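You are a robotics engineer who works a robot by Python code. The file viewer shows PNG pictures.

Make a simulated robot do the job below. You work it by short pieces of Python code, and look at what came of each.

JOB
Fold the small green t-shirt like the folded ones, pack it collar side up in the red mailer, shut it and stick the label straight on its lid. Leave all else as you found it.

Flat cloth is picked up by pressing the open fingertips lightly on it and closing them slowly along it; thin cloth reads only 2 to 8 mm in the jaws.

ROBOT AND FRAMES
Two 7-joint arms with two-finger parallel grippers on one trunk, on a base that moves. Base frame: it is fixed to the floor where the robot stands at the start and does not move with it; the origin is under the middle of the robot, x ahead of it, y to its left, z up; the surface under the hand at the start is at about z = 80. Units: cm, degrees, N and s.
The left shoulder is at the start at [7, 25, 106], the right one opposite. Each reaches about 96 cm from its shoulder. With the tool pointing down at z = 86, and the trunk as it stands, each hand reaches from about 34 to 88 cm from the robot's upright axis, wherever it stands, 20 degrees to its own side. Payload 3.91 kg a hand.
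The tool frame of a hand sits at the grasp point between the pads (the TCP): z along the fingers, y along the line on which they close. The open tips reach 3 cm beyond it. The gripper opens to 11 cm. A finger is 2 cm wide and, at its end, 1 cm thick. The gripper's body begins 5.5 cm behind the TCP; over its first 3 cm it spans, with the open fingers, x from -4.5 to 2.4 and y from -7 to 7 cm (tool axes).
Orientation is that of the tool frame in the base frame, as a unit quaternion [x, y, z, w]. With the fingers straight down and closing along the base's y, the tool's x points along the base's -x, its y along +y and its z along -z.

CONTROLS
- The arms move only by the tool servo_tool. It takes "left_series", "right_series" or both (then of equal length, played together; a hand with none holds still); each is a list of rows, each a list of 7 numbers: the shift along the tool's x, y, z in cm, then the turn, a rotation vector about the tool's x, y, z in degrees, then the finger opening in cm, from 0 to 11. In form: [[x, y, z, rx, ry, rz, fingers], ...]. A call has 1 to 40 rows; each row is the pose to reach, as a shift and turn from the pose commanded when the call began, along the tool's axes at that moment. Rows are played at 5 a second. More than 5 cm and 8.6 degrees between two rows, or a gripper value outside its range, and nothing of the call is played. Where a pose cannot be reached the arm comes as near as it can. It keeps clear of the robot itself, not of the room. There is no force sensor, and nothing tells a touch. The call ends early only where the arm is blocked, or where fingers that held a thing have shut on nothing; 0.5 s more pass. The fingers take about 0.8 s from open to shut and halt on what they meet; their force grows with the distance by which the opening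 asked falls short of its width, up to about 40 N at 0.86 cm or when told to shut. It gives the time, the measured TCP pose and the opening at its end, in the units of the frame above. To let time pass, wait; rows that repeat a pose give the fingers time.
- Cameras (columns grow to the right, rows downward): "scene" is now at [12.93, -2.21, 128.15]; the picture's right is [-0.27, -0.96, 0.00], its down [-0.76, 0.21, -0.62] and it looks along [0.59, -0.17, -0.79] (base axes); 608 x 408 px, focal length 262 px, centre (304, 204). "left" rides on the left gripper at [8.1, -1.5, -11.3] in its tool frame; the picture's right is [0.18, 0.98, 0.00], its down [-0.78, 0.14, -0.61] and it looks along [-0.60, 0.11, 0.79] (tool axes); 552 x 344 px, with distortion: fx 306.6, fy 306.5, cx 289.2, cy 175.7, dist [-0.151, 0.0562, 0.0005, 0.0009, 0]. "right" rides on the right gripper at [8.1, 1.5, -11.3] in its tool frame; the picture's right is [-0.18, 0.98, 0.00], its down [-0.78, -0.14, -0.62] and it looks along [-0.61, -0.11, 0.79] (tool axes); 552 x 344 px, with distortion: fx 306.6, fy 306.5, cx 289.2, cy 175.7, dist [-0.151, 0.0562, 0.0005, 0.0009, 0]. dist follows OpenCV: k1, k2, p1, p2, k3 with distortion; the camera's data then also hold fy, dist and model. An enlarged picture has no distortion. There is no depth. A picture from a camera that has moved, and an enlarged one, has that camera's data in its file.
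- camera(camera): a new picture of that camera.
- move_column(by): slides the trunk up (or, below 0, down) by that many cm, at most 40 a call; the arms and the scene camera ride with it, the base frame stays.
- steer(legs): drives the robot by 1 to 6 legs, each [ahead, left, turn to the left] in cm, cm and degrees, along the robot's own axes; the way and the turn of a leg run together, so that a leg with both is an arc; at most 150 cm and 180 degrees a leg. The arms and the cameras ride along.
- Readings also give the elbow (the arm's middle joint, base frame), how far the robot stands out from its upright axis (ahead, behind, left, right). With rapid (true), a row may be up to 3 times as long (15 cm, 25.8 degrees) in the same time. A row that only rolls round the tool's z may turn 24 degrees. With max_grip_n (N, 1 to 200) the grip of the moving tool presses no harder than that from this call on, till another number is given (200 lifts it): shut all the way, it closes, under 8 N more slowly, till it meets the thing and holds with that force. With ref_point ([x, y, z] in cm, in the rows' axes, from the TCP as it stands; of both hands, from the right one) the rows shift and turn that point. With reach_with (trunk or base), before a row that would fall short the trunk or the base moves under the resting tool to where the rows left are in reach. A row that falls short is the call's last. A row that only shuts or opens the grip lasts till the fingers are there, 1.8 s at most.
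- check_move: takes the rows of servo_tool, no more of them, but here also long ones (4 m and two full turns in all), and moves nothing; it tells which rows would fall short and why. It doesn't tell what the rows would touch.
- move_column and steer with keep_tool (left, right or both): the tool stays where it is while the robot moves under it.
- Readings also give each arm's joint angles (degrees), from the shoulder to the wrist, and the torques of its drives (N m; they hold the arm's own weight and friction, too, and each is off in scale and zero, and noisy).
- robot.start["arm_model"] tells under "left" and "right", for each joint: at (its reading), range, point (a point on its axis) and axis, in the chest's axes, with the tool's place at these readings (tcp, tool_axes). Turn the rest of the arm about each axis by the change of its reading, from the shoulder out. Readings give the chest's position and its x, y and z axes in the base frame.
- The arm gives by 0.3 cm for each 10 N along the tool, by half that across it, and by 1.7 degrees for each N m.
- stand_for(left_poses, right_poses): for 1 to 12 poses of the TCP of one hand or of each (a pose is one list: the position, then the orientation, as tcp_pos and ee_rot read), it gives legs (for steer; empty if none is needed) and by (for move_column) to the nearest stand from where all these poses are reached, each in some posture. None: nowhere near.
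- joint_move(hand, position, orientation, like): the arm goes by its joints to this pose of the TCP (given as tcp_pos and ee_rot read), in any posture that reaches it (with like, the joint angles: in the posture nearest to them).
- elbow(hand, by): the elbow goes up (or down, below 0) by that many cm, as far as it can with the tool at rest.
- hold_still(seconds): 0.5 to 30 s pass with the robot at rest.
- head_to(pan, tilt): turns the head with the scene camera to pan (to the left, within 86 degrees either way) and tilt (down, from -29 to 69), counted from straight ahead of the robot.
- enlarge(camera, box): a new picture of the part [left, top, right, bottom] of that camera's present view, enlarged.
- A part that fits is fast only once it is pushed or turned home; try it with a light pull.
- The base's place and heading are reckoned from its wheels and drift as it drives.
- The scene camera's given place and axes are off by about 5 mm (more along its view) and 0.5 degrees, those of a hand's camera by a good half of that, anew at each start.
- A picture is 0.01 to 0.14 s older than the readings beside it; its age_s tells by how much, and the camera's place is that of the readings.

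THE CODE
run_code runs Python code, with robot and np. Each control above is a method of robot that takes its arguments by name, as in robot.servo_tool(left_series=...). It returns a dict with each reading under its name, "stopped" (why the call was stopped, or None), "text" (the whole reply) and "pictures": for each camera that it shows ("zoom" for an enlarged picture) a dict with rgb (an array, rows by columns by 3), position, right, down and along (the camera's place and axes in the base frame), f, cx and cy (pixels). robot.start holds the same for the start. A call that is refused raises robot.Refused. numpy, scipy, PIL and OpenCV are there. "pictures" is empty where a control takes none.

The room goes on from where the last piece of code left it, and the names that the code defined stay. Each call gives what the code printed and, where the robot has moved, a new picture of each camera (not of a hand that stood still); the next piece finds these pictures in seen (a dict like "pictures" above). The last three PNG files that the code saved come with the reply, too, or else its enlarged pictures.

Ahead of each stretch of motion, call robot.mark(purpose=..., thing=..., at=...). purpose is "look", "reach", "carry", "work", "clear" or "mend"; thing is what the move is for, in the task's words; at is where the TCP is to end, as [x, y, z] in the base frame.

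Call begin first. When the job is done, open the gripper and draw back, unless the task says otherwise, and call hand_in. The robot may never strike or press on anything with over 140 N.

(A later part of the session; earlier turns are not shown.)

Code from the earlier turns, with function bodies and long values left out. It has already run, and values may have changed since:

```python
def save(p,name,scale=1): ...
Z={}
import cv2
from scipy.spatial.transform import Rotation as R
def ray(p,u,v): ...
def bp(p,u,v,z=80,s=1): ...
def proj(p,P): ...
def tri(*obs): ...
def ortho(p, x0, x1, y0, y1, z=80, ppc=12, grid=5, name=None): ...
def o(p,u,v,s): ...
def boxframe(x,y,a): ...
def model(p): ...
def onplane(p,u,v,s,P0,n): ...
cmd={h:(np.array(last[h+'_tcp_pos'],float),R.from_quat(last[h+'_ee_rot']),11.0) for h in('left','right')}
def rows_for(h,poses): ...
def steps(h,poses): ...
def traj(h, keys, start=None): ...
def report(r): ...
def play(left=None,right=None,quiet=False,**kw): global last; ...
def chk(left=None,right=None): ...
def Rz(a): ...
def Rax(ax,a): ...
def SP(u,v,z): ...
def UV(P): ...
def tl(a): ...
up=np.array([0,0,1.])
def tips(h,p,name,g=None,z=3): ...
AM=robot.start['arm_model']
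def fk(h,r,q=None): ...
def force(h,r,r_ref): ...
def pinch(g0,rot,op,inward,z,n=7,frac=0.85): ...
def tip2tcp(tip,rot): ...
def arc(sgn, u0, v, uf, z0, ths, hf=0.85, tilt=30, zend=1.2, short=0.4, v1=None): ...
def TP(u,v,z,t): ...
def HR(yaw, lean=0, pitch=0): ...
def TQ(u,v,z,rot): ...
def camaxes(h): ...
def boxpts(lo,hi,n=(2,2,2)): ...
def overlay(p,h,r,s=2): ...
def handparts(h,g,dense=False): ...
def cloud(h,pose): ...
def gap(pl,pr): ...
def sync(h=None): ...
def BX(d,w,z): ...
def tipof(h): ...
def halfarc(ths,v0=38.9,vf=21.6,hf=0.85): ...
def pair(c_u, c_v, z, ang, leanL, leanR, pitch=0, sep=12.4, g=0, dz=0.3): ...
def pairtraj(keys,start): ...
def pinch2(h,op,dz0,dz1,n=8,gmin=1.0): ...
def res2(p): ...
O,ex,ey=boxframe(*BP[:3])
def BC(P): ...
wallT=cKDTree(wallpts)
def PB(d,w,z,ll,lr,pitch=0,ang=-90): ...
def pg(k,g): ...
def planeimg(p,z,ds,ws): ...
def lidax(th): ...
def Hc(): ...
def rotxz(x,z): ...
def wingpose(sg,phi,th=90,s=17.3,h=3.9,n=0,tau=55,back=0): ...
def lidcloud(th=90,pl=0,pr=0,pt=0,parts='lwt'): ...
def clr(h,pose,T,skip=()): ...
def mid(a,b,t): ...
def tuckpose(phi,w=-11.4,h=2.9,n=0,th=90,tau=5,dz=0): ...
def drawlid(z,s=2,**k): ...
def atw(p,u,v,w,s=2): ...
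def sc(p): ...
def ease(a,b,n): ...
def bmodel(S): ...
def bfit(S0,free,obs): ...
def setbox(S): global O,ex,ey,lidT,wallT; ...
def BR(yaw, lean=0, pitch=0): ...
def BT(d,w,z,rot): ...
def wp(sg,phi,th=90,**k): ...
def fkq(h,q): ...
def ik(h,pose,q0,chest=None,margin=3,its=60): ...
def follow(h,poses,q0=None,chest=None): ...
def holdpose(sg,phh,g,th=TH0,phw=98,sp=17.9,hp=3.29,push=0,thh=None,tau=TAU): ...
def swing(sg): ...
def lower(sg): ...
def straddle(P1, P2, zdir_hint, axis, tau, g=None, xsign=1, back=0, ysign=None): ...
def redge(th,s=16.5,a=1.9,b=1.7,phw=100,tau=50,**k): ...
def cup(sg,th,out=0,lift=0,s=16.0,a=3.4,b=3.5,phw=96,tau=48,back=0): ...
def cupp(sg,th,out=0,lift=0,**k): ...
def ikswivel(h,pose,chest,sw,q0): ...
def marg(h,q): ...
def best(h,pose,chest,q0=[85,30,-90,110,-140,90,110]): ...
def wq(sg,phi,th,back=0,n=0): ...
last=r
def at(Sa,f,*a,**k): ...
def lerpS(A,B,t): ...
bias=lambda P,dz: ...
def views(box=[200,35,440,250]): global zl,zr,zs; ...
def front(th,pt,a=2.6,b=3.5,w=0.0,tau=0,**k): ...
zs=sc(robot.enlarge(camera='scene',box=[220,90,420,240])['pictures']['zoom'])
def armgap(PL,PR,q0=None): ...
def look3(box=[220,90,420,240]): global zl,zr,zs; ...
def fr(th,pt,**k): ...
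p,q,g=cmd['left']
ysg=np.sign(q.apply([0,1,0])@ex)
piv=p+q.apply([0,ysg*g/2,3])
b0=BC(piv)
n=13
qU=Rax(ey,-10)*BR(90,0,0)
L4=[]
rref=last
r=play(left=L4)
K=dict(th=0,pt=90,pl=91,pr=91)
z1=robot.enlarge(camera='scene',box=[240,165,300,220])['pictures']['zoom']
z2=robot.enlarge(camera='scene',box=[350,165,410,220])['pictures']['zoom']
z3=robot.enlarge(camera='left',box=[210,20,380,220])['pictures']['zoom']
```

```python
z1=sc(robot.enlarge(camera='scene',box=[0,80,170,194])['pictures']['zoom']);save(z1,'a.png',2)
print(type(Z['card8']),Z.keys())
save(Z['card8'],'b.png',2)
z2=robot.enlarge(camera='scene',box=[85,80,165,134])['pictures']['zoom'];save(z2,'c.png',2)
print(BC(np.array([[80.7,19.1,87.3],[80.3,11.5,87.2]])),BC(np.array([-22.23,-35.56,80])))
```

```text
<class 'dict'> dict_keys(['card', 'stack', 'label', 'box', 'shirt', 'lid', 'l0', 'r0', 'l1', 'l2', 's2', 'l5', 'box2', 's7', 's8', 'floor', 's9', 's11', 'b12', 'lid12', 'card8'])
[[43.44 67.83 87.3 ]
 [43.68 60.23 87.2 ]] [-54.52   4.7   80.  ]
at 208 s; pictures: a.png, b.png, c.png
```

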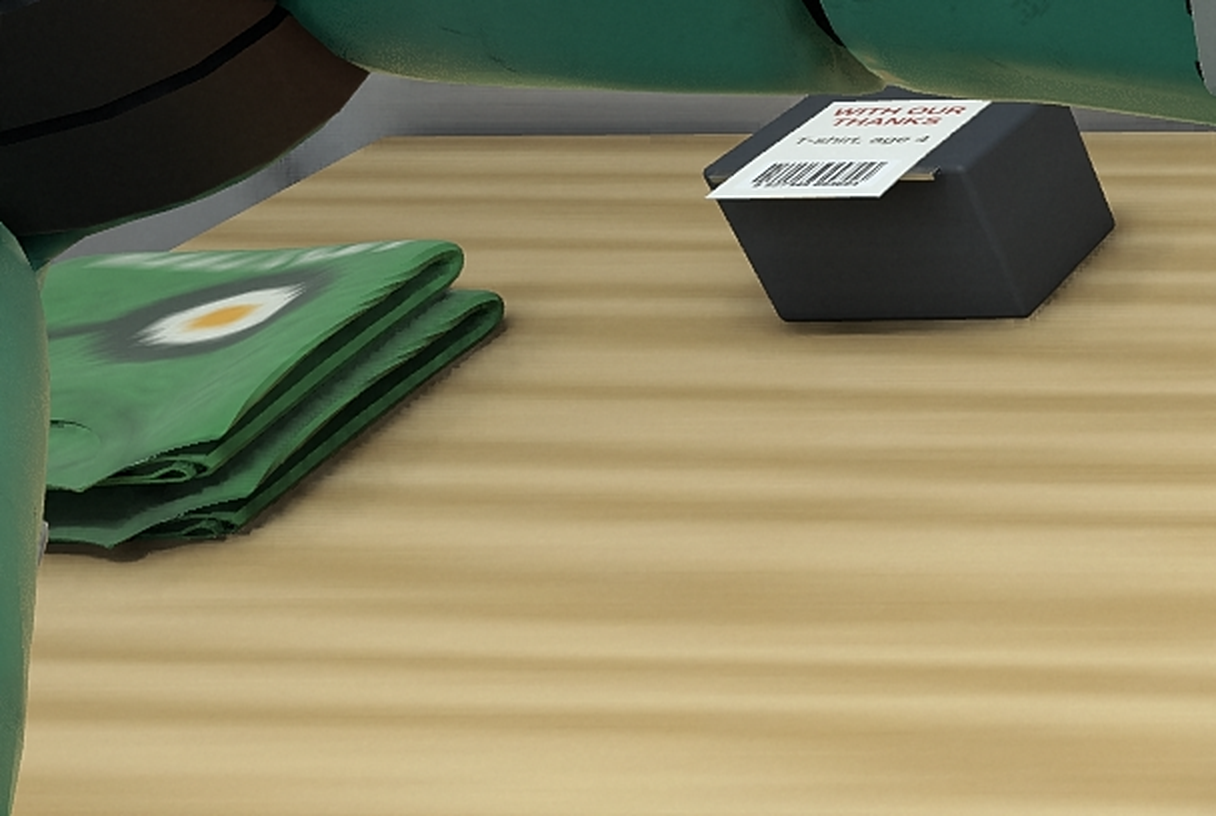

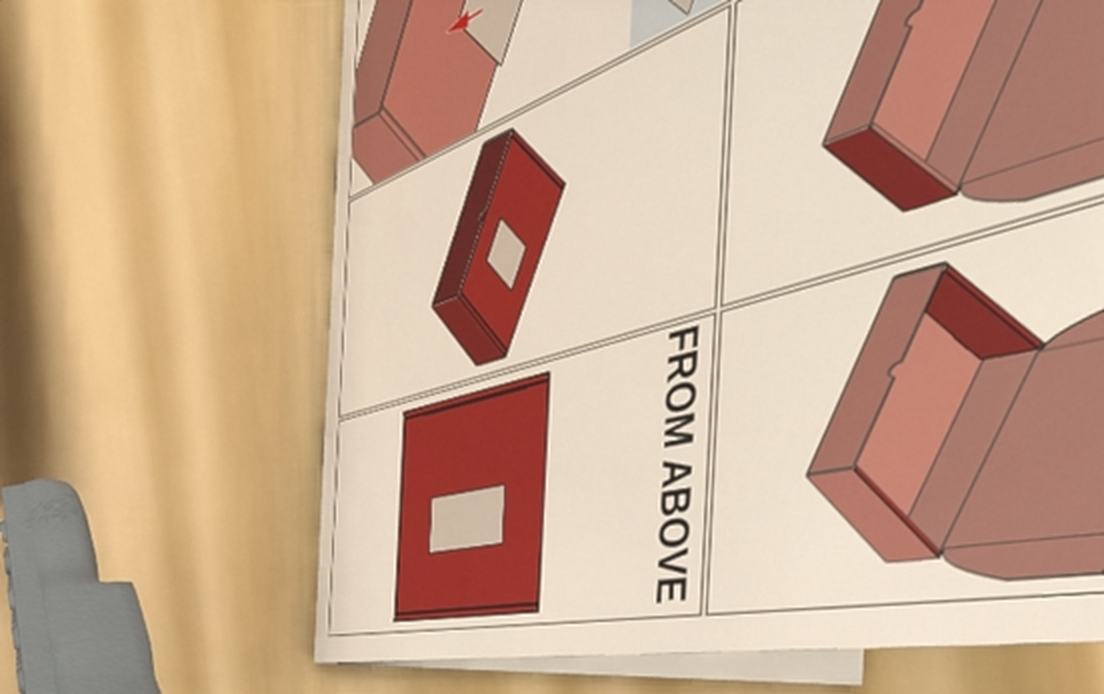

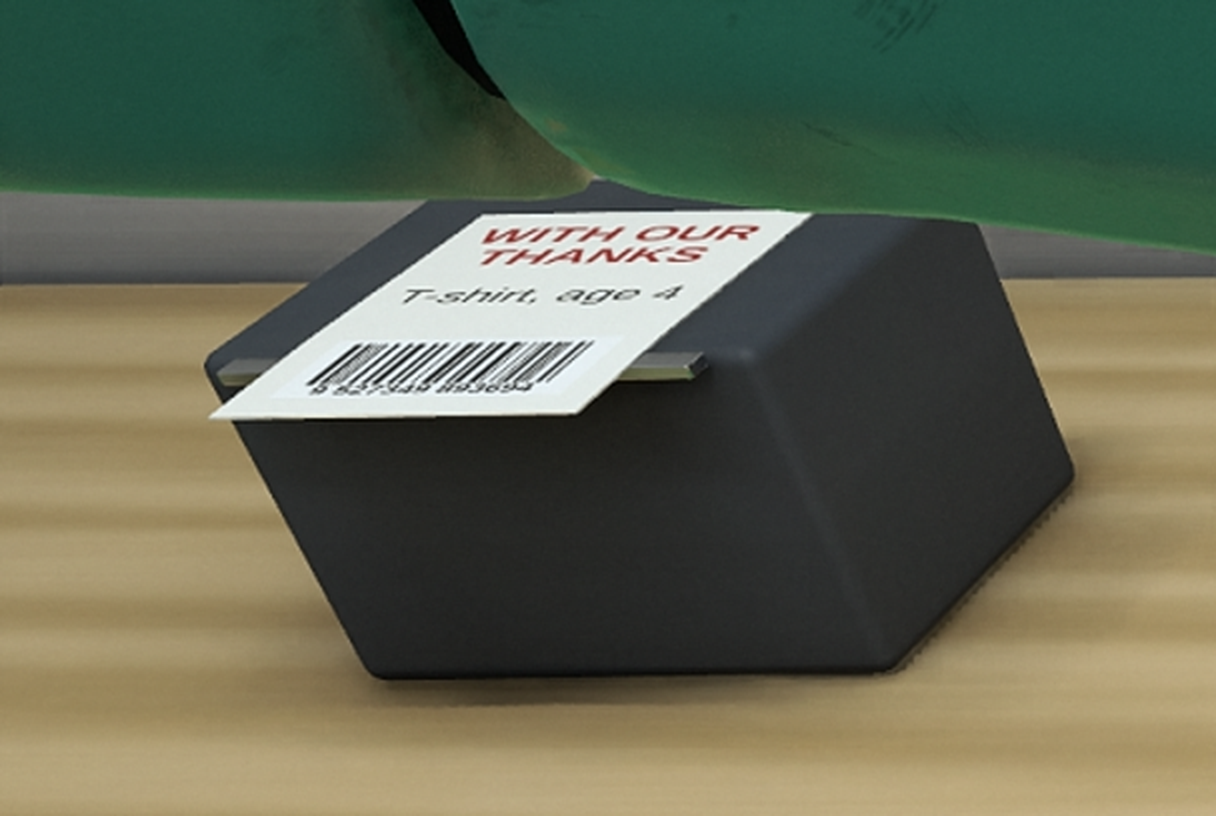

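```python
Hm=cv2.getPerspectiveTransform(np.float32([(404,411),(549,372),(539,611),(395,621)]),np.float32([(0,15.15),(22.6,15.15),(22.6,-15.15),(0,-15.15)]))
print(cv2.perspectiveTransform(np.float32([[(432,499),(504,485),(502,543),(429,553)]]),Hm))
z2=sc(z2)
for nme,(u,v),z in [('disp FLb',(372,678),80),('disp FRb',(895,671),80),('disp BRb',(1073,474),80)]: print(nme,BC(bp(z2,u,v,z,2)).round(1))
for z in (87.0,87.3,87.6):
    print(z,[BC(bp(z2,u,v,z,2)).round(1) for u,v in((209,418),(578,413),(812,211),(483,214),(695,368))])
print('stack',[BC(bp(z1,u,v,z,2)).round(1) for u,v,z in((505,315,81),(235,535,80.3),(462,255,84),(215,450,84))])
print('table back',BC(bp(z1,385,138,80,2)).round(1),BC(bp(z1,1200,133,80,2)).round(1))
zo=Z['label'];save(zo,'a.png',2);print(zo['position'])
```

```text
[[[ 5.53  1.61]
  [16.83  1.74]
  [16.9  -5.87]
  [ 5.41 -5.94]]]
disp FLb [46.  69.9 80. ]
disp FRb [46.1 58.1 80. ]
disp BRb [57.2 58.5 80. ]
87.0 [array([43.6, 68.6, 87. ]), array([43.7, 60.9, 87. ]), array([55.6, 61.3, 87. ]), array([55.6, 68.9, 87. ]), array([46.1, 59.6, 87. ])]
87.3 [array([42.8, 68. , 87.3]), array([42.9, 60.4, 87.3]), array([54.8, 60.8, 87.3]), array([54.7, 68.4, 87.3]), array([45.3, 59.1, 87.3])]
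87.6 [array([42. , 67.5, 87.6]), array([42.2, 59.9, 87.6]), array([53.9, 60.3, 87.6]), array([53.8, 67.8, 87.6]), array([44.6, 58.6, 87.6])]
stack [array([44.7, 81.8, 81. ]), array([26.3, 81.3, 80.3]), array([44.6, 81.9, 84. ]), array([26.5, 79.7, 84. ])]
table back [ 70.2 105.5  80. ] [70.1 58.7 80. ]
[ 12.93  -2.21 128.15]
at 208 s; pictures: a.png
```

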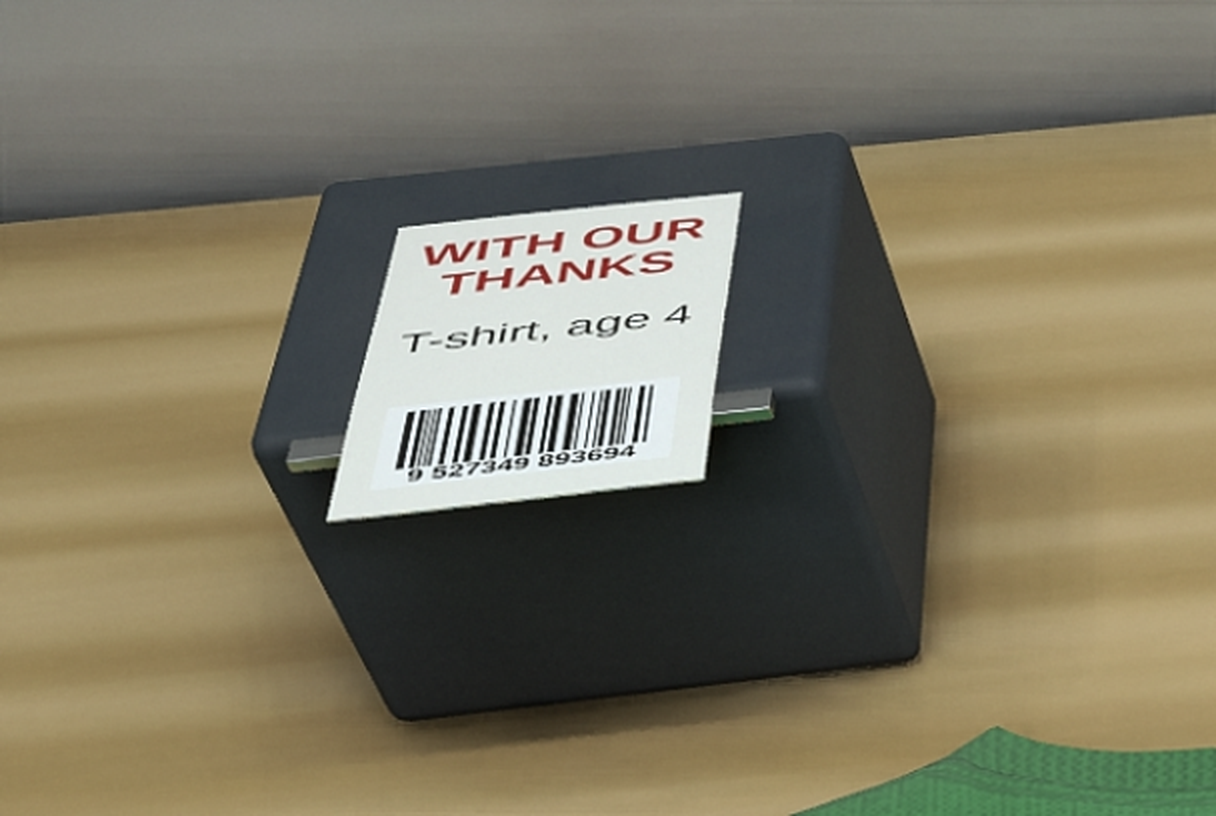

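```python
print(AM['left']['range'])
c,C=chest=(np.array(last['chest position']),np.array(last['chest axes']).T)
for q,obs in(([128.2, 9.7, -113.3, 113.9, -106.0, 70.7, 19.0],[('gland end',605,503),('cap',622,465)]),([129.2, 10.6, -111.3, 113.3, -103.4, 71.7, 16.5],[('gland end',622,427),('cap',634,385)]),([118.3, 12.2, -106.7, 97.4, -73.8, 75.4, -8.6],[('gland end',698,102),('cap',690,85)])):
    pts,axs,t,Rm=fkq('left',np.array(q));Wc=C@(t-19.2*Rm[:,2])+c;ax=C@axs[5]
    print('wrist',BC(Wc).round(1),'pt6',BC(C@pts[5]+c).round(1),'ax',(ax@np.c_[ex,ey,up]).round(2))
    ts=np.linspace(-12,12,241);uv=proj(zs,Wc+ts[:,None]*ax)*2
    for nme,u,v in obs:
        e=np.linalg.norm(uv-[u,v],axis=1);print('  ',nme,ts[e.argmin()].round(1),e.min().round(0),'px/cm',round(2*zs['f']/((Wc+ts[e.argmin()]*ax-zs['position'])@zs['along']),1))
```

```text
[[-66.0, 170.0], [-23.0, 147.0], [-147.0, 147.0], [2.0, 144.0], [-164.0, 164.0], [-115.0, 115.0], [-172.0, 172.0]]
wrist [-13.2   0.2 105.6] pt6 [-13.1   0.2 105.5] ax [ 0.68 -0.32  0.66]
   gland end -5.3 3.0 px/cm 47.3
   cap -4.4 2.0 px/cm 47.2
wrist [-13.4   0.1 107.7] pt6 [-13.2   0.1 107.5] ax [ 0.69 -0.28  0.66]
   gland end -5.2 3.0 px/cm 49.8
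   cap -4.3 3.0 px/cm 49.7
wrist [ -3.    0.  108.3] pt6 [ -3.    0.  108.1] ax [0.97 0.15 0.18]
   gland end -5.4 9.0 px/cm 43.2
   cap -4.7 10.0 px/cm 42.7
at 208 s; pictures: none, as the robot has not moved
```

```python
def LR_(pitch,yaw=0,roll=0): # hand pointing along +d, pitched down by pitch, pads closing vertically, camera on the right
    return Rz(yaw)*Rax(ey,pitch)*Rax(ex,roll)*rotxz(-ey,ex)
print((LR_(10).apply(np.eye(3))@np.c_[ex,ey,up]).round(2),np.degrees((cmd['left'][1].inv()*LR_(3)).magnitude()))
PG=(*BT(45.0,64.2,87.8,LR_(3)),2);PB=(*BT(33,62,92,LR_(6)),0);PM=(*BT(15,30,94,LR_(10)),0);PP=(*BT(7.3,-2,88,LR_(10)),0)
qP=Rax(ey,-5)*Rax(ex,20)*BR(180,0,0);PR=(*BT(14,-2,86.4,qP),0)
c,C=chest
for dz in(0,-6,6):
  for dd in(-4,0,5):
    for dw in(10,16,22,30):
        ch=(c+ex*dd+ey*dw+up*dz,C);out=[]
        for h,P in(('left',PG),('left',PP),('right',PR)):
            b=best(h,P,ch);out.append(None if b is None else b[:3]+(int(b[3][3]),))
        print(dz,dd,dw,out)
```

```text
[[-0.   -1.   -0.  ]
 [-0.17  0.   -0.98]
 [ 0.98 -0.   -0.17]] 77.00000000000001
0 -4 10 [None, (12, 30, 5, 94), (40, 10, 6, 72)]
0 -4 16 [(16, -40, 7, 18), (7, 30, 2, 84), (39, 10, 6, 72)]
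0 -4 22 [(17, -40, 5, 30), (1, 20, 2, 72), (37, 10, 6, 70)]
0 -4 30 [(-16, -40, 5, 36), (-11, 0, 2, 50), (34, 10, 6, 64)]
0 0 10 [(33, -40, 4, 35), (13, 30, 5, 100), (42, 10, 6, 82)]
0 0 16 [(22, -40, 5, 44), (7, 20, 5, 89), (41, 10, 6, 82)]
0 0 22 [(-1, -40, 5, 50), (0, 10, 5, 77), (39, 10, 6, 80)]
0 0 30 [(-16, -40, 5, 54), (-11, 0, 2, 57), (36, 10, 6, 75)]
0 5 10 [(30, -40, 5, 56), (12, 30, 6, 105), (44, 10, 6, 93)]
0 5 16 [(8, -40, 5, 62), (7, 20, 2, 95), (41, 10, 3, 93)]
0 5 22 [(-6, -40, 5, 66), (0, 10, 2, 83), (38, 10, 3, 91)]
0 5 30 [(-17, -40, 5, 70), (-11, 0, 2, 64), (33, 10, 3, 87)]
-6 -4 10 [None, (16, 30, 5, 95), (35, 10, 6, 69)]
-6 -4 16 [(21, -40, 4, 23), (10, 20, 5, 84), (34, 10, 6, 68)]
-6 -4 22 [(20, -40, 5, 33), (2, 10, 5, 72), (32, 10, 6, 66)]
-6 -4 30 [(-5, -40, 5, 38), (-11, 0, 2, 51), (29, 10, 6, 61)]
-6 0 10 [(36, -40, 4, 38), (16, 30, 2, 100), (37, 10, 6, 79)]
-6 0 16 [(23, -40, 5, 46), (10, 20, 2, 90), (36, 10, 6, 79)]
-6 0 22 [(6, -40, 5, 52), (2, 10, 2, 78), (34, 10, 6, 77)]
-6 0 30 [(-8, -40, 5, 55), (-11, 0, 2, 58), (31, 10, 6, 72)]
-6 5 10 [(30, -40, 5, 57), (13, 30, 6, 106), (39, 10, 6, 90)]
-6 5 16 [(13, -40, 5, 64), (8, 20, 2, 96), (38, 10, 6, 90)]
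-6 5 22 [(1, -40, 5, 68), (1, 10, 2, 84), (36, 10, 6, 88)]
-6 5 30 [(-10, -40, 5, 71), (-11, 0, 2, 65), (31, 10, 3, 84)]
6 -4 10 [None, (10, 40, 2, 92), (45, 10, 6, 74)]
6 -4 16 [None, (5, 30, 2, 82), (43, 10, 6, 73)]
6 -4 22 [(-49, 80, 5, 23), (-1, 20, 2, 70), (41, 10, 6, 71)]
6 -4 30 [(-29, 80, 5, 31), (-12, 0, 2, 47), (38, 10, 6, 66)]
6 0 10 [(8, -40, 7, 30), (9, 30, 5, 98), (45, 10, 3, 84)]
6 0 16 [(25, -40, 5, 40), (5, 30, 2, 87), (43, 10, 3, 83)]
6 0 22 [(-13, -40, 5, 46), (-1, 20, 2, 75), (41, 10, 3, 82)]
6 0 30 [(-26, 80, 5, 50), (-11, 0, 2, 55), (39, 10, 3, 77)]
6 5 10 [(35, -40, 5, 52), (10, 30, 2, 103), (44, 10, 3, 95)]
6 5 16 [(1, -40, 5, 59), (5, 20, 2, 93), (42, 10, 3, 95)]
6 5 22 [(-15, -40, 5, 64), (-2, 10, 5, 81), (39, 10, 3, 93)]
6 5 30 [(-26, -40, 5, 67), (-12, 0, 2, 62), (36, 0, 6, 88)]
at 208 s; pictures: none, as the robot has not moved
```

```python
PB=(*BT(33,63,89,LR_(4)),0)
for dd in(4,7,10):
    for dw in(0,4,7):
        ch=(c+ex*dd+ey*dw,C);out=[]
        for h,P in(('left',PG),('left',PB),('left',PM),('left',PP),('right',PR)):
            b=best(h,P,ch);out.append(None if b is None else b[:3]+(int(b[3][3]),))
        print(dd,dw,out)
print(last['text'][-900:])
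```

```text
4 0 [(20, -40, 7, 33), (42, -40, 5, 74), (-4, -10, 5, 130), (17, 40, 5, 119), (45, 10, 6, 89)]
4 4 [(41, -40, 4, 43), (29, -40, 5, 79), (-3, 10, 5, 130), (17, 40, 2, 113), (44, 10, 6, 90)]
4 7 [(46, -40, 4, 48), (21, -40, 5, 83), (0, 40, 5, 129), (13, 30, 6, 109), (44, 10, 6, 91)]
7 0 [(42, -40, 7, 47), (39, -40, 5, 81), (-4, -10, 5, 135), (16, 50, 2, 122), (46, 10, 6, 95)]
7 4 [(52, -40, 4, 54), (27, -40, 5, 86), (-3, 10, 5, 135), (13, 40, 6, 117), (45, 10, 6, 97)]
7 7 [(37, -40, 5, 58), (19, -40, 5, 89), (0, 30, 5, 134), (12, 40, 2, 112), (45, 10, 6, 97)]
10 0 [(54, -40, 4, 56), (37, -40, 5, 86), (-4, -10, 5, 140), (14, 50, 2, 126), (43, 10, 4, 101)]
10 4 [(42, -40, 5, 63), (26, -40, 5, 91), (-2, 30, 5, 140), (10, 40, 6, 120), (41, 10, 4, 103)]
10 7 [(30, -40, 5, 67), (19, -40, 5, 95), (1, 40, 5, 139), (10, 40, 2, 115), (41, 10, 4, 103)]
time: 207.5
left_tcp_pos: [32.46, -45.1, 89.23]
left_ee_rot: [-0.673, 0.734, -0.067, 0.058]
left_opening: 4.7
left_joint angles: [118.3, 12.2, -106.7, 97.4, -73.8, 75.4, -8.6]
left_joint torques: [19.01, 1.18, 6.01, -2.84, 0.48, 0.01, -0.2]
left_elbow: [23.0, -8.69, 115.27]
right_tcp_pos: [55.14, -46.56, 85.89]
right_ee_rot: [0.965, -0.016, 0.112, -0.238]
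right_opening: 6.05
right_joint angles: [103.1, 16.9, -106.9, 60.7, -56.6, 58.5, 32.1]
right_joint torques: [40.63, -1.38, 9.32, -3.21, 0.12, -0.48, 0.03]
right_elbow: [19.19, -75.02, 105.3]
left joints allow a turn about the tool's z of: [160.0, -210.0]
trunk travel left (down, up): [-40.6, 53.4]
robot x, y, heading: [-22.23, -35.56, -5.6]
stands out: [86.0, 29.0, 38.0, 43.0]
chest position: [-21.59, -35.98, 97.02]
chest axes: [[0.995, -0.1002, -0.0046], [0.1002, 0.995, 0.0003], [0.0045, -0.0007, 1.0]]
head pan, tilt: [-0.1, 42.0]
at 208 s; pictures: none, as the robot has not moved
```

```python
p,q,g=cmd['left']
L5=traj('left',[(3,p+up*2.6,q,g),(6,*BT(8,20,95,LR_(58)),4),(7,*BT(18,46,94,LR_(32)),3.4),(6,*BT(25.5,60.5,91,LR_(10)),3)])
p,q,g=cmd['right'];qH=Rax(ey,-6)*Rax(ex,10)*BR(180,0,0)
R5=traj('right',[(2,p+ex*0.5+up*1.0,q,g),(4,*BT(24.6,-3,91.5,q),5.5),(9,*BT(7,-24,96,qH),4.4)])
print(steps('left',L5),steps('right',R5))
R5p=R5+[R5[-1]]*(len(L5)-len(R5))
for P,Q,f in zip(L5,R5p,follow('left',L5)): print(BC(P[0]).round(0),f[0].round(0),round(f[1],2),gap(P,Q)[0],armgap(P,Q,last['right_joint angles'])[0],clr('right',Q,wallT)[0])
chk(left=L5,right=R5p)
```

```text
(np.float64(4.623008064168107), np.float64(4.798868927772153)) (np.float64(3.9564532314624694), np.float64(2.998433120890271))
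[ 1. -0. 90.] [ 118.   12. -107.   96.  -73.   76.  -10.] 0.0 10.92 9.7 0.25
[ 1. -0. 91.] [ 119.   12. -106.   96.  -72.   77.  -10.] 0.0 11.07 9.6 0.58
[ 1. -0. 92.] [ 120.   12. -106.   95.  -72.   78.  -11.] 0.0 11.31 9.9 0.91
[ 1.  1. 93.] [ 121.   14. -105.   96.  -72.   78.  -11.] 0.0 11.73 11.4 1.36
[ 2.  4. 94.] [ 122.   17. -106.   99.  -74.   78.  -12.] 0.0 12.73 14.5 2.27
[ 3.  7. 95.] [ 124.   22. -107.  102.  -78.   77.  -13.] 0.0 14.9 18.7 3.57
[ 4. 12. 96.] [ 126.   28. -108.  106.  -82.   76.  -14.] 0.0 17.66 23.4 4.26
[ 5. 16. 97.] [ 128.   34. -110.  109.  -87.   74.  -16.] 0.0 20.36 28.0 5.1
[ 6. 20. 98.] [ 128.   39. -112.  111.  -92.   72.  -18.] 0.0 23.13 32.1 5.94
[ 8. 24. 97.] [ 129.   44. -113.  112.  -96.   70.  -21.] 0.0 26.64 36.4 6.7
[ 9. 28. 97.] [ 129.   49. -115.  113. -101.   68.  -23.] 0.0 31.26 41.4 8.2
[10. 32. 97.] [ 128.   54. -116.  113. -106.   64.  -26.] 0.0 36.49 46.7 9.52
[11. 35. 97.] [ 128.   59. -117.  112. -110.   60.  -30.] 0.0 41.96 52.1 10.26
[13. 39. 96.] [ 127.   63. -118.  110. -114.   56.  -33.] 0.0 47.18 57.1 11.04
[14. 43. 96.] [ 126.   66. -119.  108. -117.   51.  -35.] 0.0 51.68 61.5 11.68
[15. 46. 96.] [ 124.   68. -119.  106. -120.   46.  -37.] 0.0 54.87 64.8 11.68
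[17. 49. 95.] [ 122.   70. -119.  103. -124.   40.  -37.] 0.0 57.93 68.0 11.68
[18. 52. 94.] [ 120.   71. -119.   99. -129.   33.  -36.] 0.0 61.08 71.4 11.68
[20. 55. 93.] [ 116.   72. -119.   95. -136.   26.  -32.] 0.0 64.12 74.6 11.68
[21. 57. 93.] [ 111.   72. -116.   91. -145.   20.  -26.] 0.0 66.82 77.4 11.68
[22. 59. 92.] [ 105.   73. -111.   87. -154.   15.  -19.] 0.0 68.94 79.7 11.68
[23. 60. 92.] [ 100.   72. -107.   85. -160.   13.  -14.] 0.0 70.23 81.0 11.68
every row is in reach
at 208 s; pictures: scene
```

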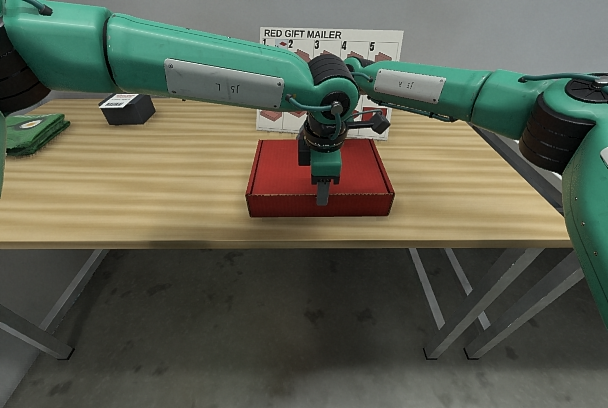

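```python
p,q,g=cmd['left']
L5=traj('left',[(3,p+up*2.6,q,g),(6,*BT(8,20,95,LR_(62,-3)),4),(7,*BT(19,47,94,LR_(38,-8)),3.4),(6,*BT(27,63.5,90.5,LR_(24,-10)),3)])
R5p=R5+[R5[-1]]*(len(L5)-len(R5))
fo=follow('left',L5);print([f[0].round(0) for f in fo[-1:]],steps('left',L5))
ch=(c+ex*6,C)
st=(L5[-1][0]+ex*6,L5[-1][1],3)
La=traj('left',[(6,*BT(41,64.9,88,LR_(3,-10)),3),(4,*BT(45,64.2,87.8,LR_(3,-10)),3),(3,*BT(43,64.2,89,LR_(3,-10)),0),(5,*BT(33,60,93,LR_(20,-10)),0),(10,*BT(17,30,97,LR_(38,-10)),0),(10,*BT(8,3,93,LR_(20,-10)),0),(5,*BT(7.3,-2,88,LR_(10,-10)),0)],start=st)
for P,f in list(zip(La,follow('left',La,fo[-1][0],ch)))[::2]: print(BC(P[0]).round(0),f[0].round(0),round(f[1],2),BC(f[3]).round(0))
robot.mark(purpose='clear',thing='lid of the red mailer',at=[float(x) for x in L5[2][0]])
robot.mark(purpose='reach',thing='label on the dispenser',at=[float(x) for x in L5[-1][0]])
r=play(left=L5,right=R5p)
zs=sc(robot.enlarge(camera='scene',box=[220,105,420,240])['pictures']['zoom']);save(drawlid(zs,s=2,**K),'a.png')
```

```text
[array([ 102.,   68., -105.,   69.,  -64.,   24., -113.])] (np.float64(4.666955457903026), np.float64(4.002115474208628))
[31. 64. 91.] [  99.   67. -102.   67.  -59.   22. -118.] 0.0 [-23.  65.  99.]
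[34. 65. 90.] [  83.   64.  -84.   61.  -43.   16. -141.] 0.0 [-21.  64.  95.]
[37. 65. 88.] [  70.   57.  -62.   51.  -32.   19. -164.] 0.0 [-18.  62.  90.]
[39. 65. 88.] [  70.   51.  -57.   42.  -32.   23. -169.] 0.0 [-15.  59.  89.]
[42. 65. 88.] [  71.   44.  -49.   32.  -42.   27. -169.] 0.0 [-12.  56.  88.]
[42. 65. 88.] [  70.   44.  -46.   32.  -45.   28. -168.] 0.0 [-12.  56.  88.]
[40. 65. 89.] [  68.   49.  -49.   41.  -46.   24. -162.] 0.0 [-14.  58.  88.]
[37. 64. 91.] [  73.   58.  -64.   55.  -53.   19. -141.] 0.0 [-18.  62.  91.]
[32. 62. 93.] [  90.   67.  -88.   69.  -72.   20. -110.] 0.0 [-23.  65.  97.]
[28. 59. 95.] [100.  71. -96.  80. -87.  26. -90.] 0.0 [-26.  66.  99.]
[25. 54. 96.] [105.  73. -97.  91. -99.  35. -75.] 0.0 [-27.  67. 100.]
[22. 48. 97.] [ 109.   72.  -97.  101. -106.   45.  -62.] 0.0 [-27.  67. 101.]
[19. 40. 98.] [ 111.   69.  -97.  109. -110.   54.  -50.] 0.0 [-25.  66. 103.]
[16. 33. 99.] [ 113.   64.  -96.  116. -113.   61.  -40.] 0.0 [-22.  64. 104.]
[13. 27. 99.] [ 113.   58.  -96.  121. -116.   66.  -29.] 0.0 [-19.  62. 106.]
[11. 21. 98.] [ 113.   52.  -95.  125. -122.   71.  -17.] 0.0 [-16.  59. 107.]
[ 9. 15. 97.] [ 112.   43.  -96.  129. -130.   76.   -5.] 0.0 [-12.  55. 108.]
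[ 7. 10. 96.] [ 110.   34.  -97.  130. -138.   83.    4.] 0.0 [ -8.  49. 109.]
[ 6.  5. 95.] [ 108.   25.  -99.  130. -145.   89.   11.] 0.0 [ -5.  44. 108.]
[ 5.  2. 93.] [ 106.   19. -101.  129. -152.   93.   16.] 0.0 [ -4.  40. 107.]
[ 5. -0. 90.] [ 103.   14. -106.  127. -161.   97.   20.] 0.0 [ -2.  37. 106.]
[ 4. -1. 89.] [ 109.    8. -115.  126. -161.   97.   30.] 0.0 [ -3.  32. 109.]
left pos [61.12 16.65 91.67] err [-0.18 -0.22 -0.05] rot err 0.3 open 3.08 elbow [6.99, 23.1, 100.2] 
   q [103.3, 68.8, -105.2, 70.1, -65.9, 24.4, -110.5] tau [17.73, -4.98, 8.91, -0.82, 0.01, -0.8, 0.0]
right pos [ 36.23 -69.83  98.86] err [-0.08  0.   -0.08] rot err 0.3 open 4.32 elbow [2.0, -92.12, 113.78] 
   q [128.4, 48.0, -114.2, 92.2, -61.1, 83.5, 38.1] tau [27.66, -8.88, 9.79, -4.19, -0.04, -0.3, 0.05]
t 213.0 stopped None chest [-21.66, -35.87, 96.9] [-22.23, -35.56, -5.7]
at 213 s; pictures: scene, right, left, a.png
```

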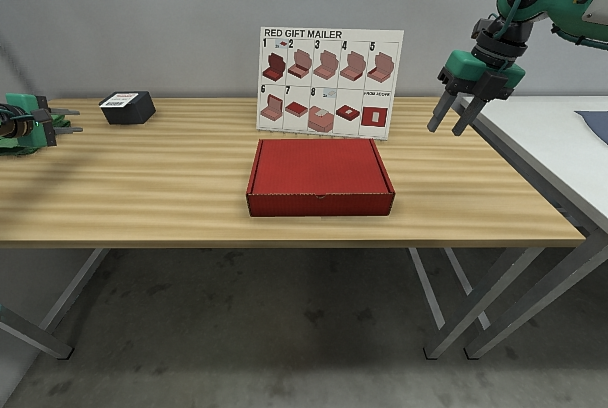

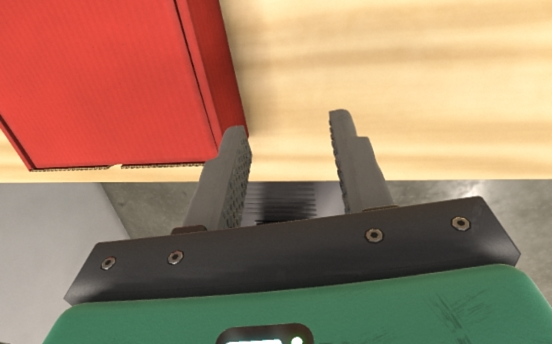

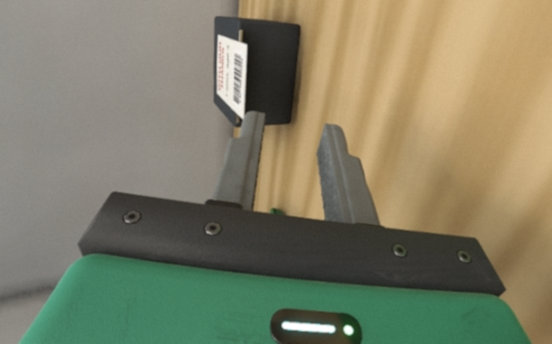

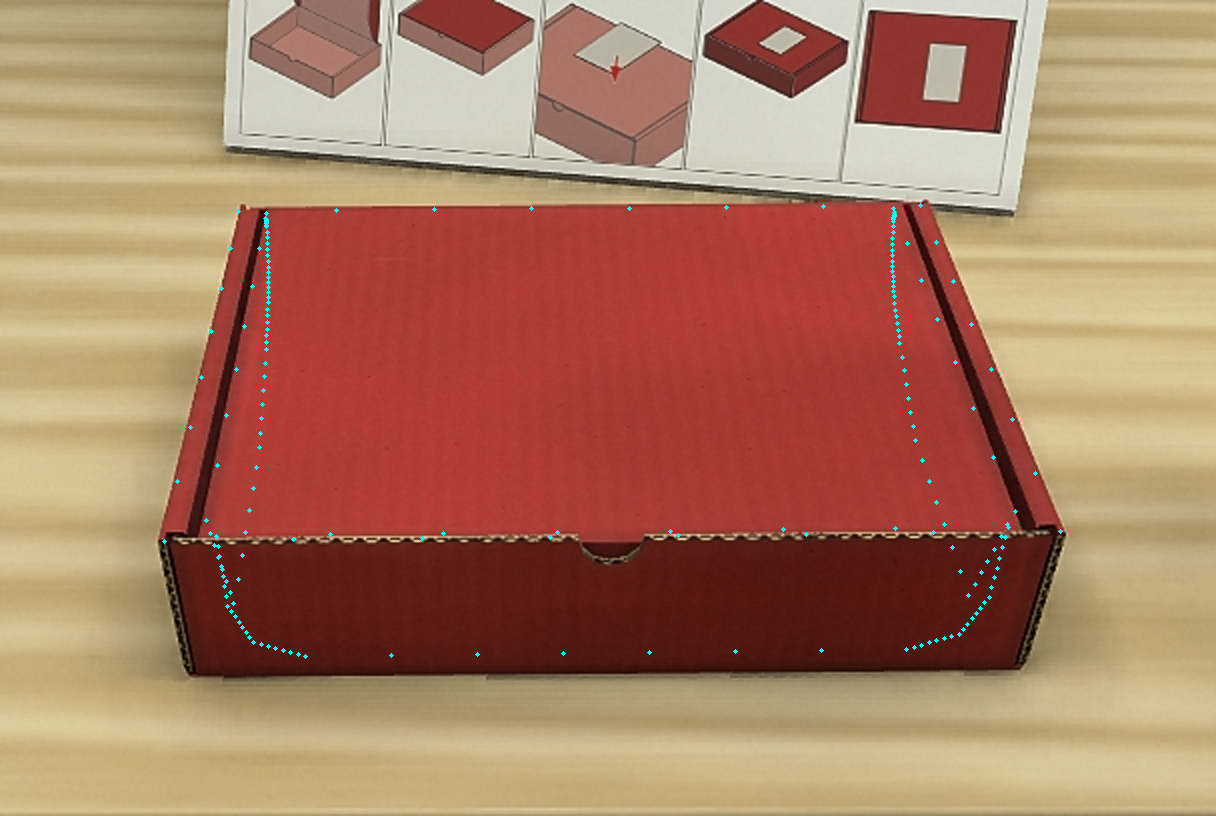

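```python
zA=sc(robot.enlarge(camera='scene',box=[85,80,165,134])['pictures']['zoom']);save(zA,'a.png',2)
zB=robot.enlarge(camera='left',box=[150,5,350,130])['pictures']['zoom'];save(zB,'b.png',2)
c,C=chest=(np.array(last['chest position']),np.array(last['chest axes']).T)
for dd in(6,9,12):
  for yaw in(-10,-5,0,5):
    ch=(c+ex*dd,C);st=(cmd['left'][0]+ex*dd,cmd['left'][1],3)
    La=traj('left',[(8,*BT(41,64.2-4*np.sin(np.radians(yaw)),87.8,LR_(3,yaw)),3),(4,*BT(45,64.2,87.8,LR_(3,yaw)),3)],start=st)
    Lb=traj('left',[(3,*BT(43,64.2,89,LR_(3,yaw)),0),(5,*BT(33,60,93,LR_(20,yaw)),0),(10,*BT(17,30,97,LR_(38,yaw)),0),(10,*BT(8,3,93,LR_(20,yaw)),0),(5,*BT(7.3,-2,88,LR_(10,yaw)),0)],start=La[-1])
    fo=follow('left',La+Lb,None,ch);Q=np.array([f[0] for f in fo])
    print(dd,yaw,'grasp',Q[11].round(0),BC(fo[11][3]).round(0),'maxstep',abs(np.diff(Q,axis=0)).max().round(0),'minelb',round(min(f[3][2] for f in fo)),'err',round(max(f[1] for f in fo),2),'place',Q[-1].round(0))
```

```text
6 -10 grasp [  71.   43.  -47.   30.  -44.   28. -169.] [-11.  55.  88.] maxstep 16.0 minelb 88 err 0.0 place [ 109.    8. -114.  126. -161.   97.   30.]
6 -5 grasp [  71.   46.  -54.   38.  -42.   18. -163.] [-13.  57.  88.] maxstep 26.0 minelb 88 err 0.0 place [ 125.   -4. -126.  123. -146.   92.   49.]
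6 0 grasp [  68.   46.  -50.   43.  -66.   11. -142.] [-13.  57.  87.] maxstep 60.0 minelb 87 err 3.76 place [ 134.  -14. -130.  121.   46.  -87. -121.]
6 5 grasp [ 101.   45. -138.   46.  -63.  -18.  -82.] [-11.  56. 101.] maxstep 30.0 minelb 100 err 3.32 place [ 137.  -18. -131.  118.   53.  -86. -119.]
9 -10 grasp [  69.   52.  -58.   44.  -32.   21. -168.] [-13.  59.  89.] maxstep 19.0 minelb 89 err 0.0 place [ 123.   -1. -123.  129. -151.   95.   47.]
9 -5 grasp [  68.   53.  -57.   49.  -45.   13. -156.] [-13.  60.  88.] maxstep 41.0 minelb 88 err 0.0 place [ 127.   -6. -124.  127. -143.   95.   52.]
9 0 grasp [  89.   56. -102.   53.  -96.   -8.  -77.] [-13.  61.  96.] maxstep 39.0 minelb 95 err 4.29 place [ 137.  -16. -129.  124.   49.  -88. -118.]
9 5 grasp [ 105.   50. -138.   56.  -54.  -20.  -95.] [-11.  59. 103.] maxstep 30.0 minelb 100 err 3.8 place [ 138.  -19. -128.  122.   56.  -89. -117.]
12 -10 grasp [  66.   58.  -59.   54.  -31.   17. -165.] [-13.  62.  89.] maxstep 23.0 minelb 89 err 0.0 place [ 125.   -5. -122.  132. -147.   97.   52.]
12 -5 grasp [  65.   59.  -59.   59.  -47.    9. -149.] [-14.  62.  88.] maxstep 63.0 minelb 88 err 0.0 place [ 128.   -9. -123.  130. -139.   98.   56.]
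12 0 grasp [ 100.   59. -122.   62.  -73.  -15.  -91.] [-12.  62. 100.] maxstep 34.0 minelb 99 err 4.94 place [ 140.  -19. -126.  127.   53.  -89. -114.]
12 5 grasp [  61.   58.  -54.   65. -156.   10.  -42.] [-14.  62.  87.] maxstep 40.0 minelb 86 err 0.0 place [ 118.   -8. -115.  124. -136.  112.   48.]
at 213 s; pictures: a.png, b.png
```

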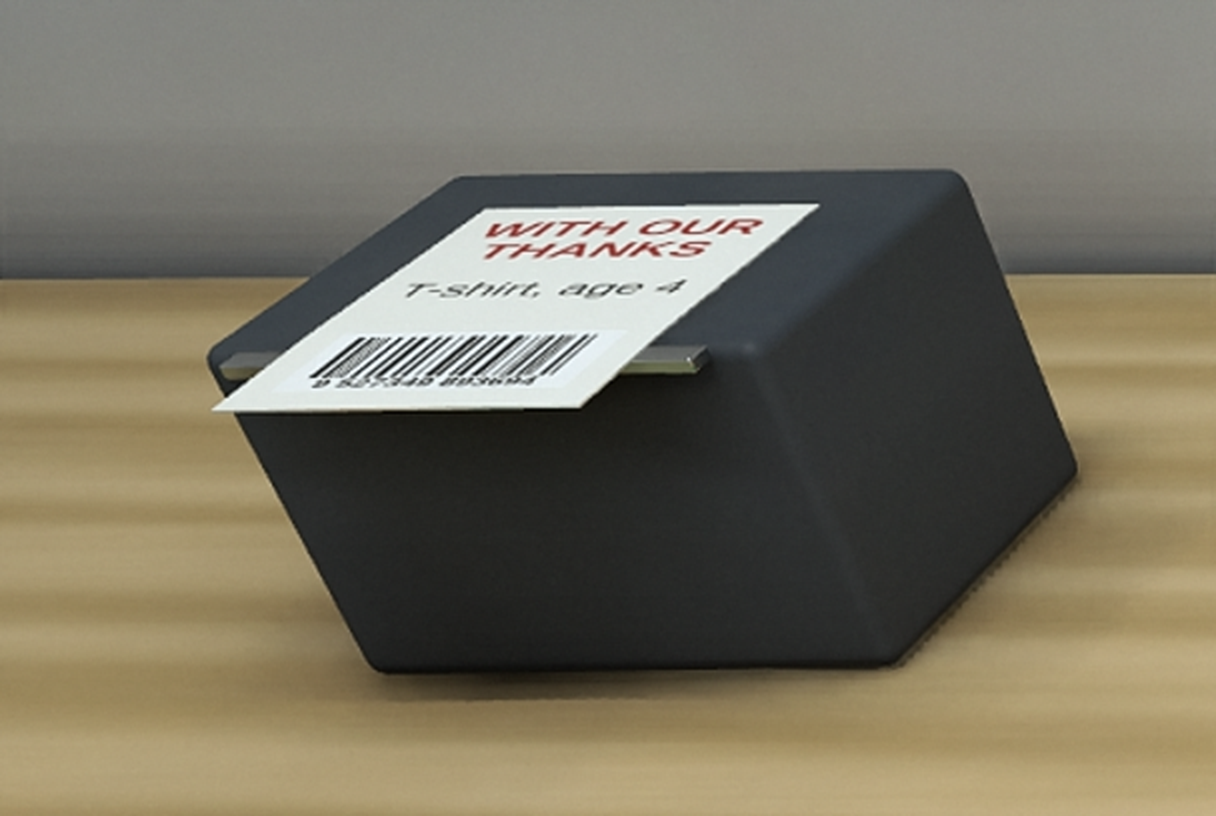

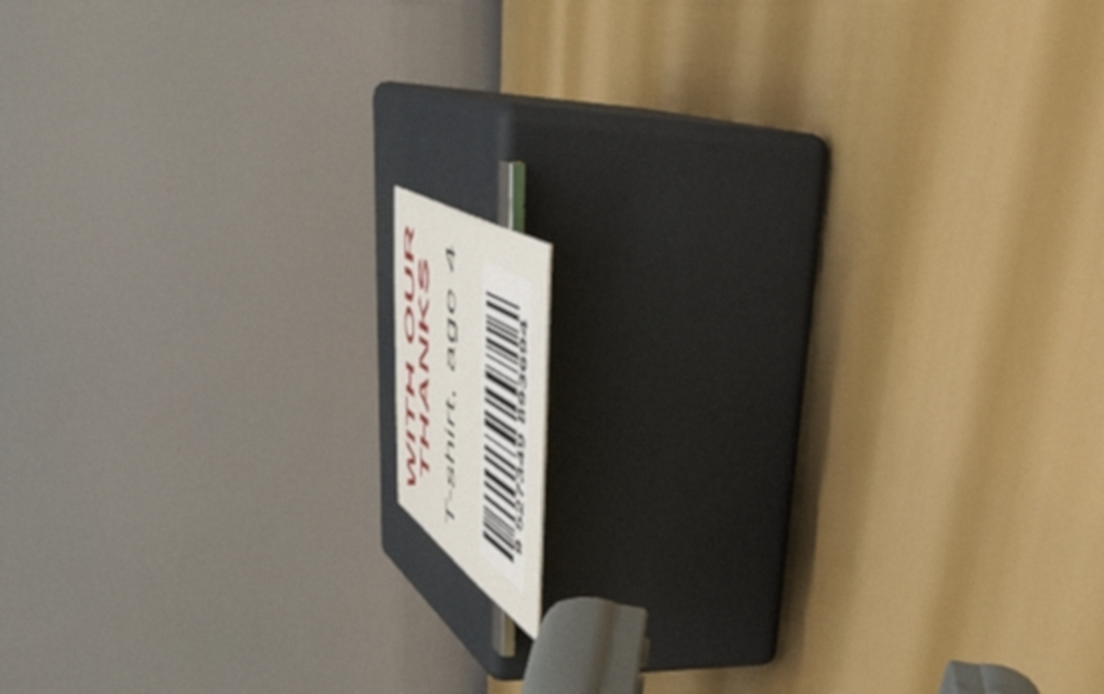

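```python
pts={'FL':((211,409),(541,641)),'FR':((582,407),(552,243)),'BR':((820,205),(394,185)),'BL':((484,209),(398,501)),'barR':((697,362),(512,162)),'barL':((222,368),(503,655))}
LB={}
for k,(a,b) in pts.items():
    X,e=tri(o(zA,*a,2),o(zB,*b,2));LB[k]=X;print(k,BC(X).round(2),e)
for dd in(5,7,9):
  for yaw in(-5,0):
   for sw in(10,30):
    ch=(c+ex*dd,C);PG=(*BT(45,64.2,87.8,LR_(2,yaw)),3)
    qg=ikswivel('left',PG,ch,sw,[101,45,-120,46,-80,-18,-82])
    Lb=traj('left',[(3,*BT(43,64.2,89,LR_(2,yaw)),0),(5,*BT(35,60,91,LR_(2,yaw)),0),(10,*BT(20,30,92,LR_(3,yaw)),0),(10,*BT(8,3,91,LR_(6,yaw)),0),(5,*BT(7.3,-2,88,LR_(9,yaw)),0)],start=PG)
    fo=follow('left',Lb,qg,ch);Q=np.array([f[0] for f in fo])
    print(dd,yaw,sw,'grasp',qg.round(0),'maxstep',abs(np.diff(Q,axis=0)).max().round(0),'minmarg',min(round(marg('left',q)[0]) for q in Q),'err',round(max(f[1] for f in fo),2),'place',Q[-1].round(0),BC(fo[-1][3]).round(0))
```

```text
FL [43.71 68.73 87.12] [0.13, 0.13]
FR [43.52 60.77 87.23] [0.17, 0.17]
BR [55.17 60.93 87.4 ] [0.22, 0.22]
BL [55.1  68.72 87.37] [0.22, 0.22]
barR [46.14 59.61 87.21] [0.21, 0.21]
barL [46.17 69.92 87.11] [0.2, 0.2]
5 -5 10 grasp [  85.   46.  -98.   32. -152.  -19.  -22.] maxstep 31.0 minmarg 3 err 6.53 place [  -0.  -20.  -18.  126. -161.   38. -123.] [-41.  15.  60.]
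5 -5 30 grasp [  92.   44. -122.   32. -122.  -23.  -34.] maxstep 31.0 minmarg 3 err 6.53 place [  -0.  -20.  -18.  126. -161.   38. -123.] [-41.  15.  60.]
5 0 10 grasp [  86.   47.  -98.   38. -132.  -11.  -42.] maxstep 30.0 minmarg 3 err 7.32 place [  -3.  -20.  -19.  125. -161.   31. -126.] [-42.  15.  59.]
5 0 30 grasp [  94.   45. -123.   38. -101.  -17.  -54.] maxstep 17.0 minmarg 6 err 0.0 place [ 109.    2. -114.  120.   26. -105. -146.] [ -4.  29. 109.]
7 -5 10 grasp [  86.   51.  -98.   42. -144.  -16.  -31.] maxstep 31.0 minmarg 3 err 6.78 place [  -5.  -20.  -20.  128. -161.   36. -125.] [-41.  15.  60.]
7 -5 30 grasp [  96.   48. -125.   42. -112.  -21.  -45.] maxstep 24.0 minmarg 9 err 0.0 place [ 107.    5. -113.  125.   21. -104. -149.] [ -1.  30. 108.]
7 0 10 grasp [  86.   52.  -99.   46. -114.   -9.  -60.] maxstep 34.0 minmarg 3 err 7.55 place [  -8.  -20.  -21.  127. -161.   28. -128.] [-43.  15.  60.]
7 0 30 grasp [  97.   49. -126.   46.  -89.  -17.  -67.] maxstep 11.0 minmarg 3 err 0.0 place [ 110.    1. -114.  122.   27. -108. -145.] [ -2.  28. 110.]
9 -5 10 grasp [  86.   55.  -99.   49. -135.  -13.  -40.] maxstep 29.0 minmarg 3 err 7.01 place [ -10.  -20.  -22.  131. -161.   33. -127.] [-42.  15.  60.]
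9 -5 30 grasp [  99.   52. -127.   49. -103.  -21.  -54.] maxstep 16.0 minmarg 4 err 0.0 place [ 109.    3. -113.  127.   24. -107. -146.] [  0.  29. 109.]
9 0 10 grasp [ 87.  56. -99.  53. -97.  -9. -78.] maxstep 14.0 minmarg 3 err 0.0 place [ 107.    1. -111.  124.   26. -112. -146.] [  1.  28. 108.]
9 0 30 grasp [ 100.   52. -128.   53.  -80.  -18.  -77.] maxstep 8.0 minmarg 3 err 0.0 place [ 108.    0. -112.  124.   27. -111. -145.] [  0.  27. 109.]
at 213 s; pictures: none, as the robot has not moved
```

```python
robot.mark(purpose='reach',thing='label on the dispenser',at=[float(x) for x in BT(45.4,64.7,87.6,LR_(2,-7))[0]])
r=robot.steer(legs=[[7,0,0]]);last=r;sync();report(r)
c,C=chest=(np.array(last['chest position']),np.array(last['chest axes']).T)
PQ=(*BT(38.5,65.5,89.3,LR_(2,-7)),3)
q1=ikswivel('left',PQ,chest,30,[100,55,-125,58,-85,-20,-72]);q0=np.array(last['left_joint angles']);print(q1.round(0))
for t in np.linspace(0,1,7):
    pts_,axs_,t_,Rm=fkq('left',q0+(q1-q0)*t);P=(C@t_+c,R.from_matrix(C@Rm),3);cc=BC(cloud('left',P)[0])
    print(BC(P[0]+3*P[1].apply([0,0,1])).round(1),'minz',cc[:,2].min().round(1),'maxw',cc[:,1].max().round(1),BC(C@pts_[3]+c).round(0))
zA2=sc(robot.enlarge(camera='scene',box=[40,80,160,160])['pictures']['zoom']);save(zA2,'a.png',2)
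```

```text
left pos [68.06 15.86 91.68] err [0. 0. 0.] rot err 0.0 open 3.08 elbow [14.0, 22.32, 100.1] 
   q [103.2, 68.8, -105.1, 70.1, -65.9, 24.4, -110.6] tau [18.26, -5.22, 9.03, -0.79, 0.16, -0.89, -0.2]
right pos [ 43.15 -70.62  98.9 ] err [0. 0. 0.] rot err 0.0 open 4.32 elbow [8.91, -92.89, 113.71] 
   q [128.4, 48.0, -114.2, 92.1, -61.2, 83.6, 38.0] tau [28.1, -9.15, 9.86, -4.43, -0.09, -0.3, 0.01]
t 214.7 stopped None chest [-14.72, -36.59, 96.89] [-14.93, -36.31, -6.0]
[ 107.   59. -134.   59. -104.  -22.  -55.]
[33.5 63.1 90.6] minz 88.3 maxw 72.4 [-23.  66. 100.]
[35.  65.2 89.7] minz 87.1 maxw 72.4 [-22.  65. 100.]
[36.3 66.6 89.2] minz 86.0 maxw 72.5 [-21.  65. 101.]
[37.2 67.4 89.2] minz 85.2 maxw 72.7 [-21.  64. 101.]
[38.  67.5 89.3] minz 84.6 maxw 73.0 [-20.  64. 101.]
[38.4 66.8 89.4] minz 84.1 maxw 73.4 [-19.  63. 102.]
[38.5 65.5 89.3] minz 83.6 maxw 74.0 [-18.  62. 102.]
at 215 s; pictures: scene, right, left, a.png
```

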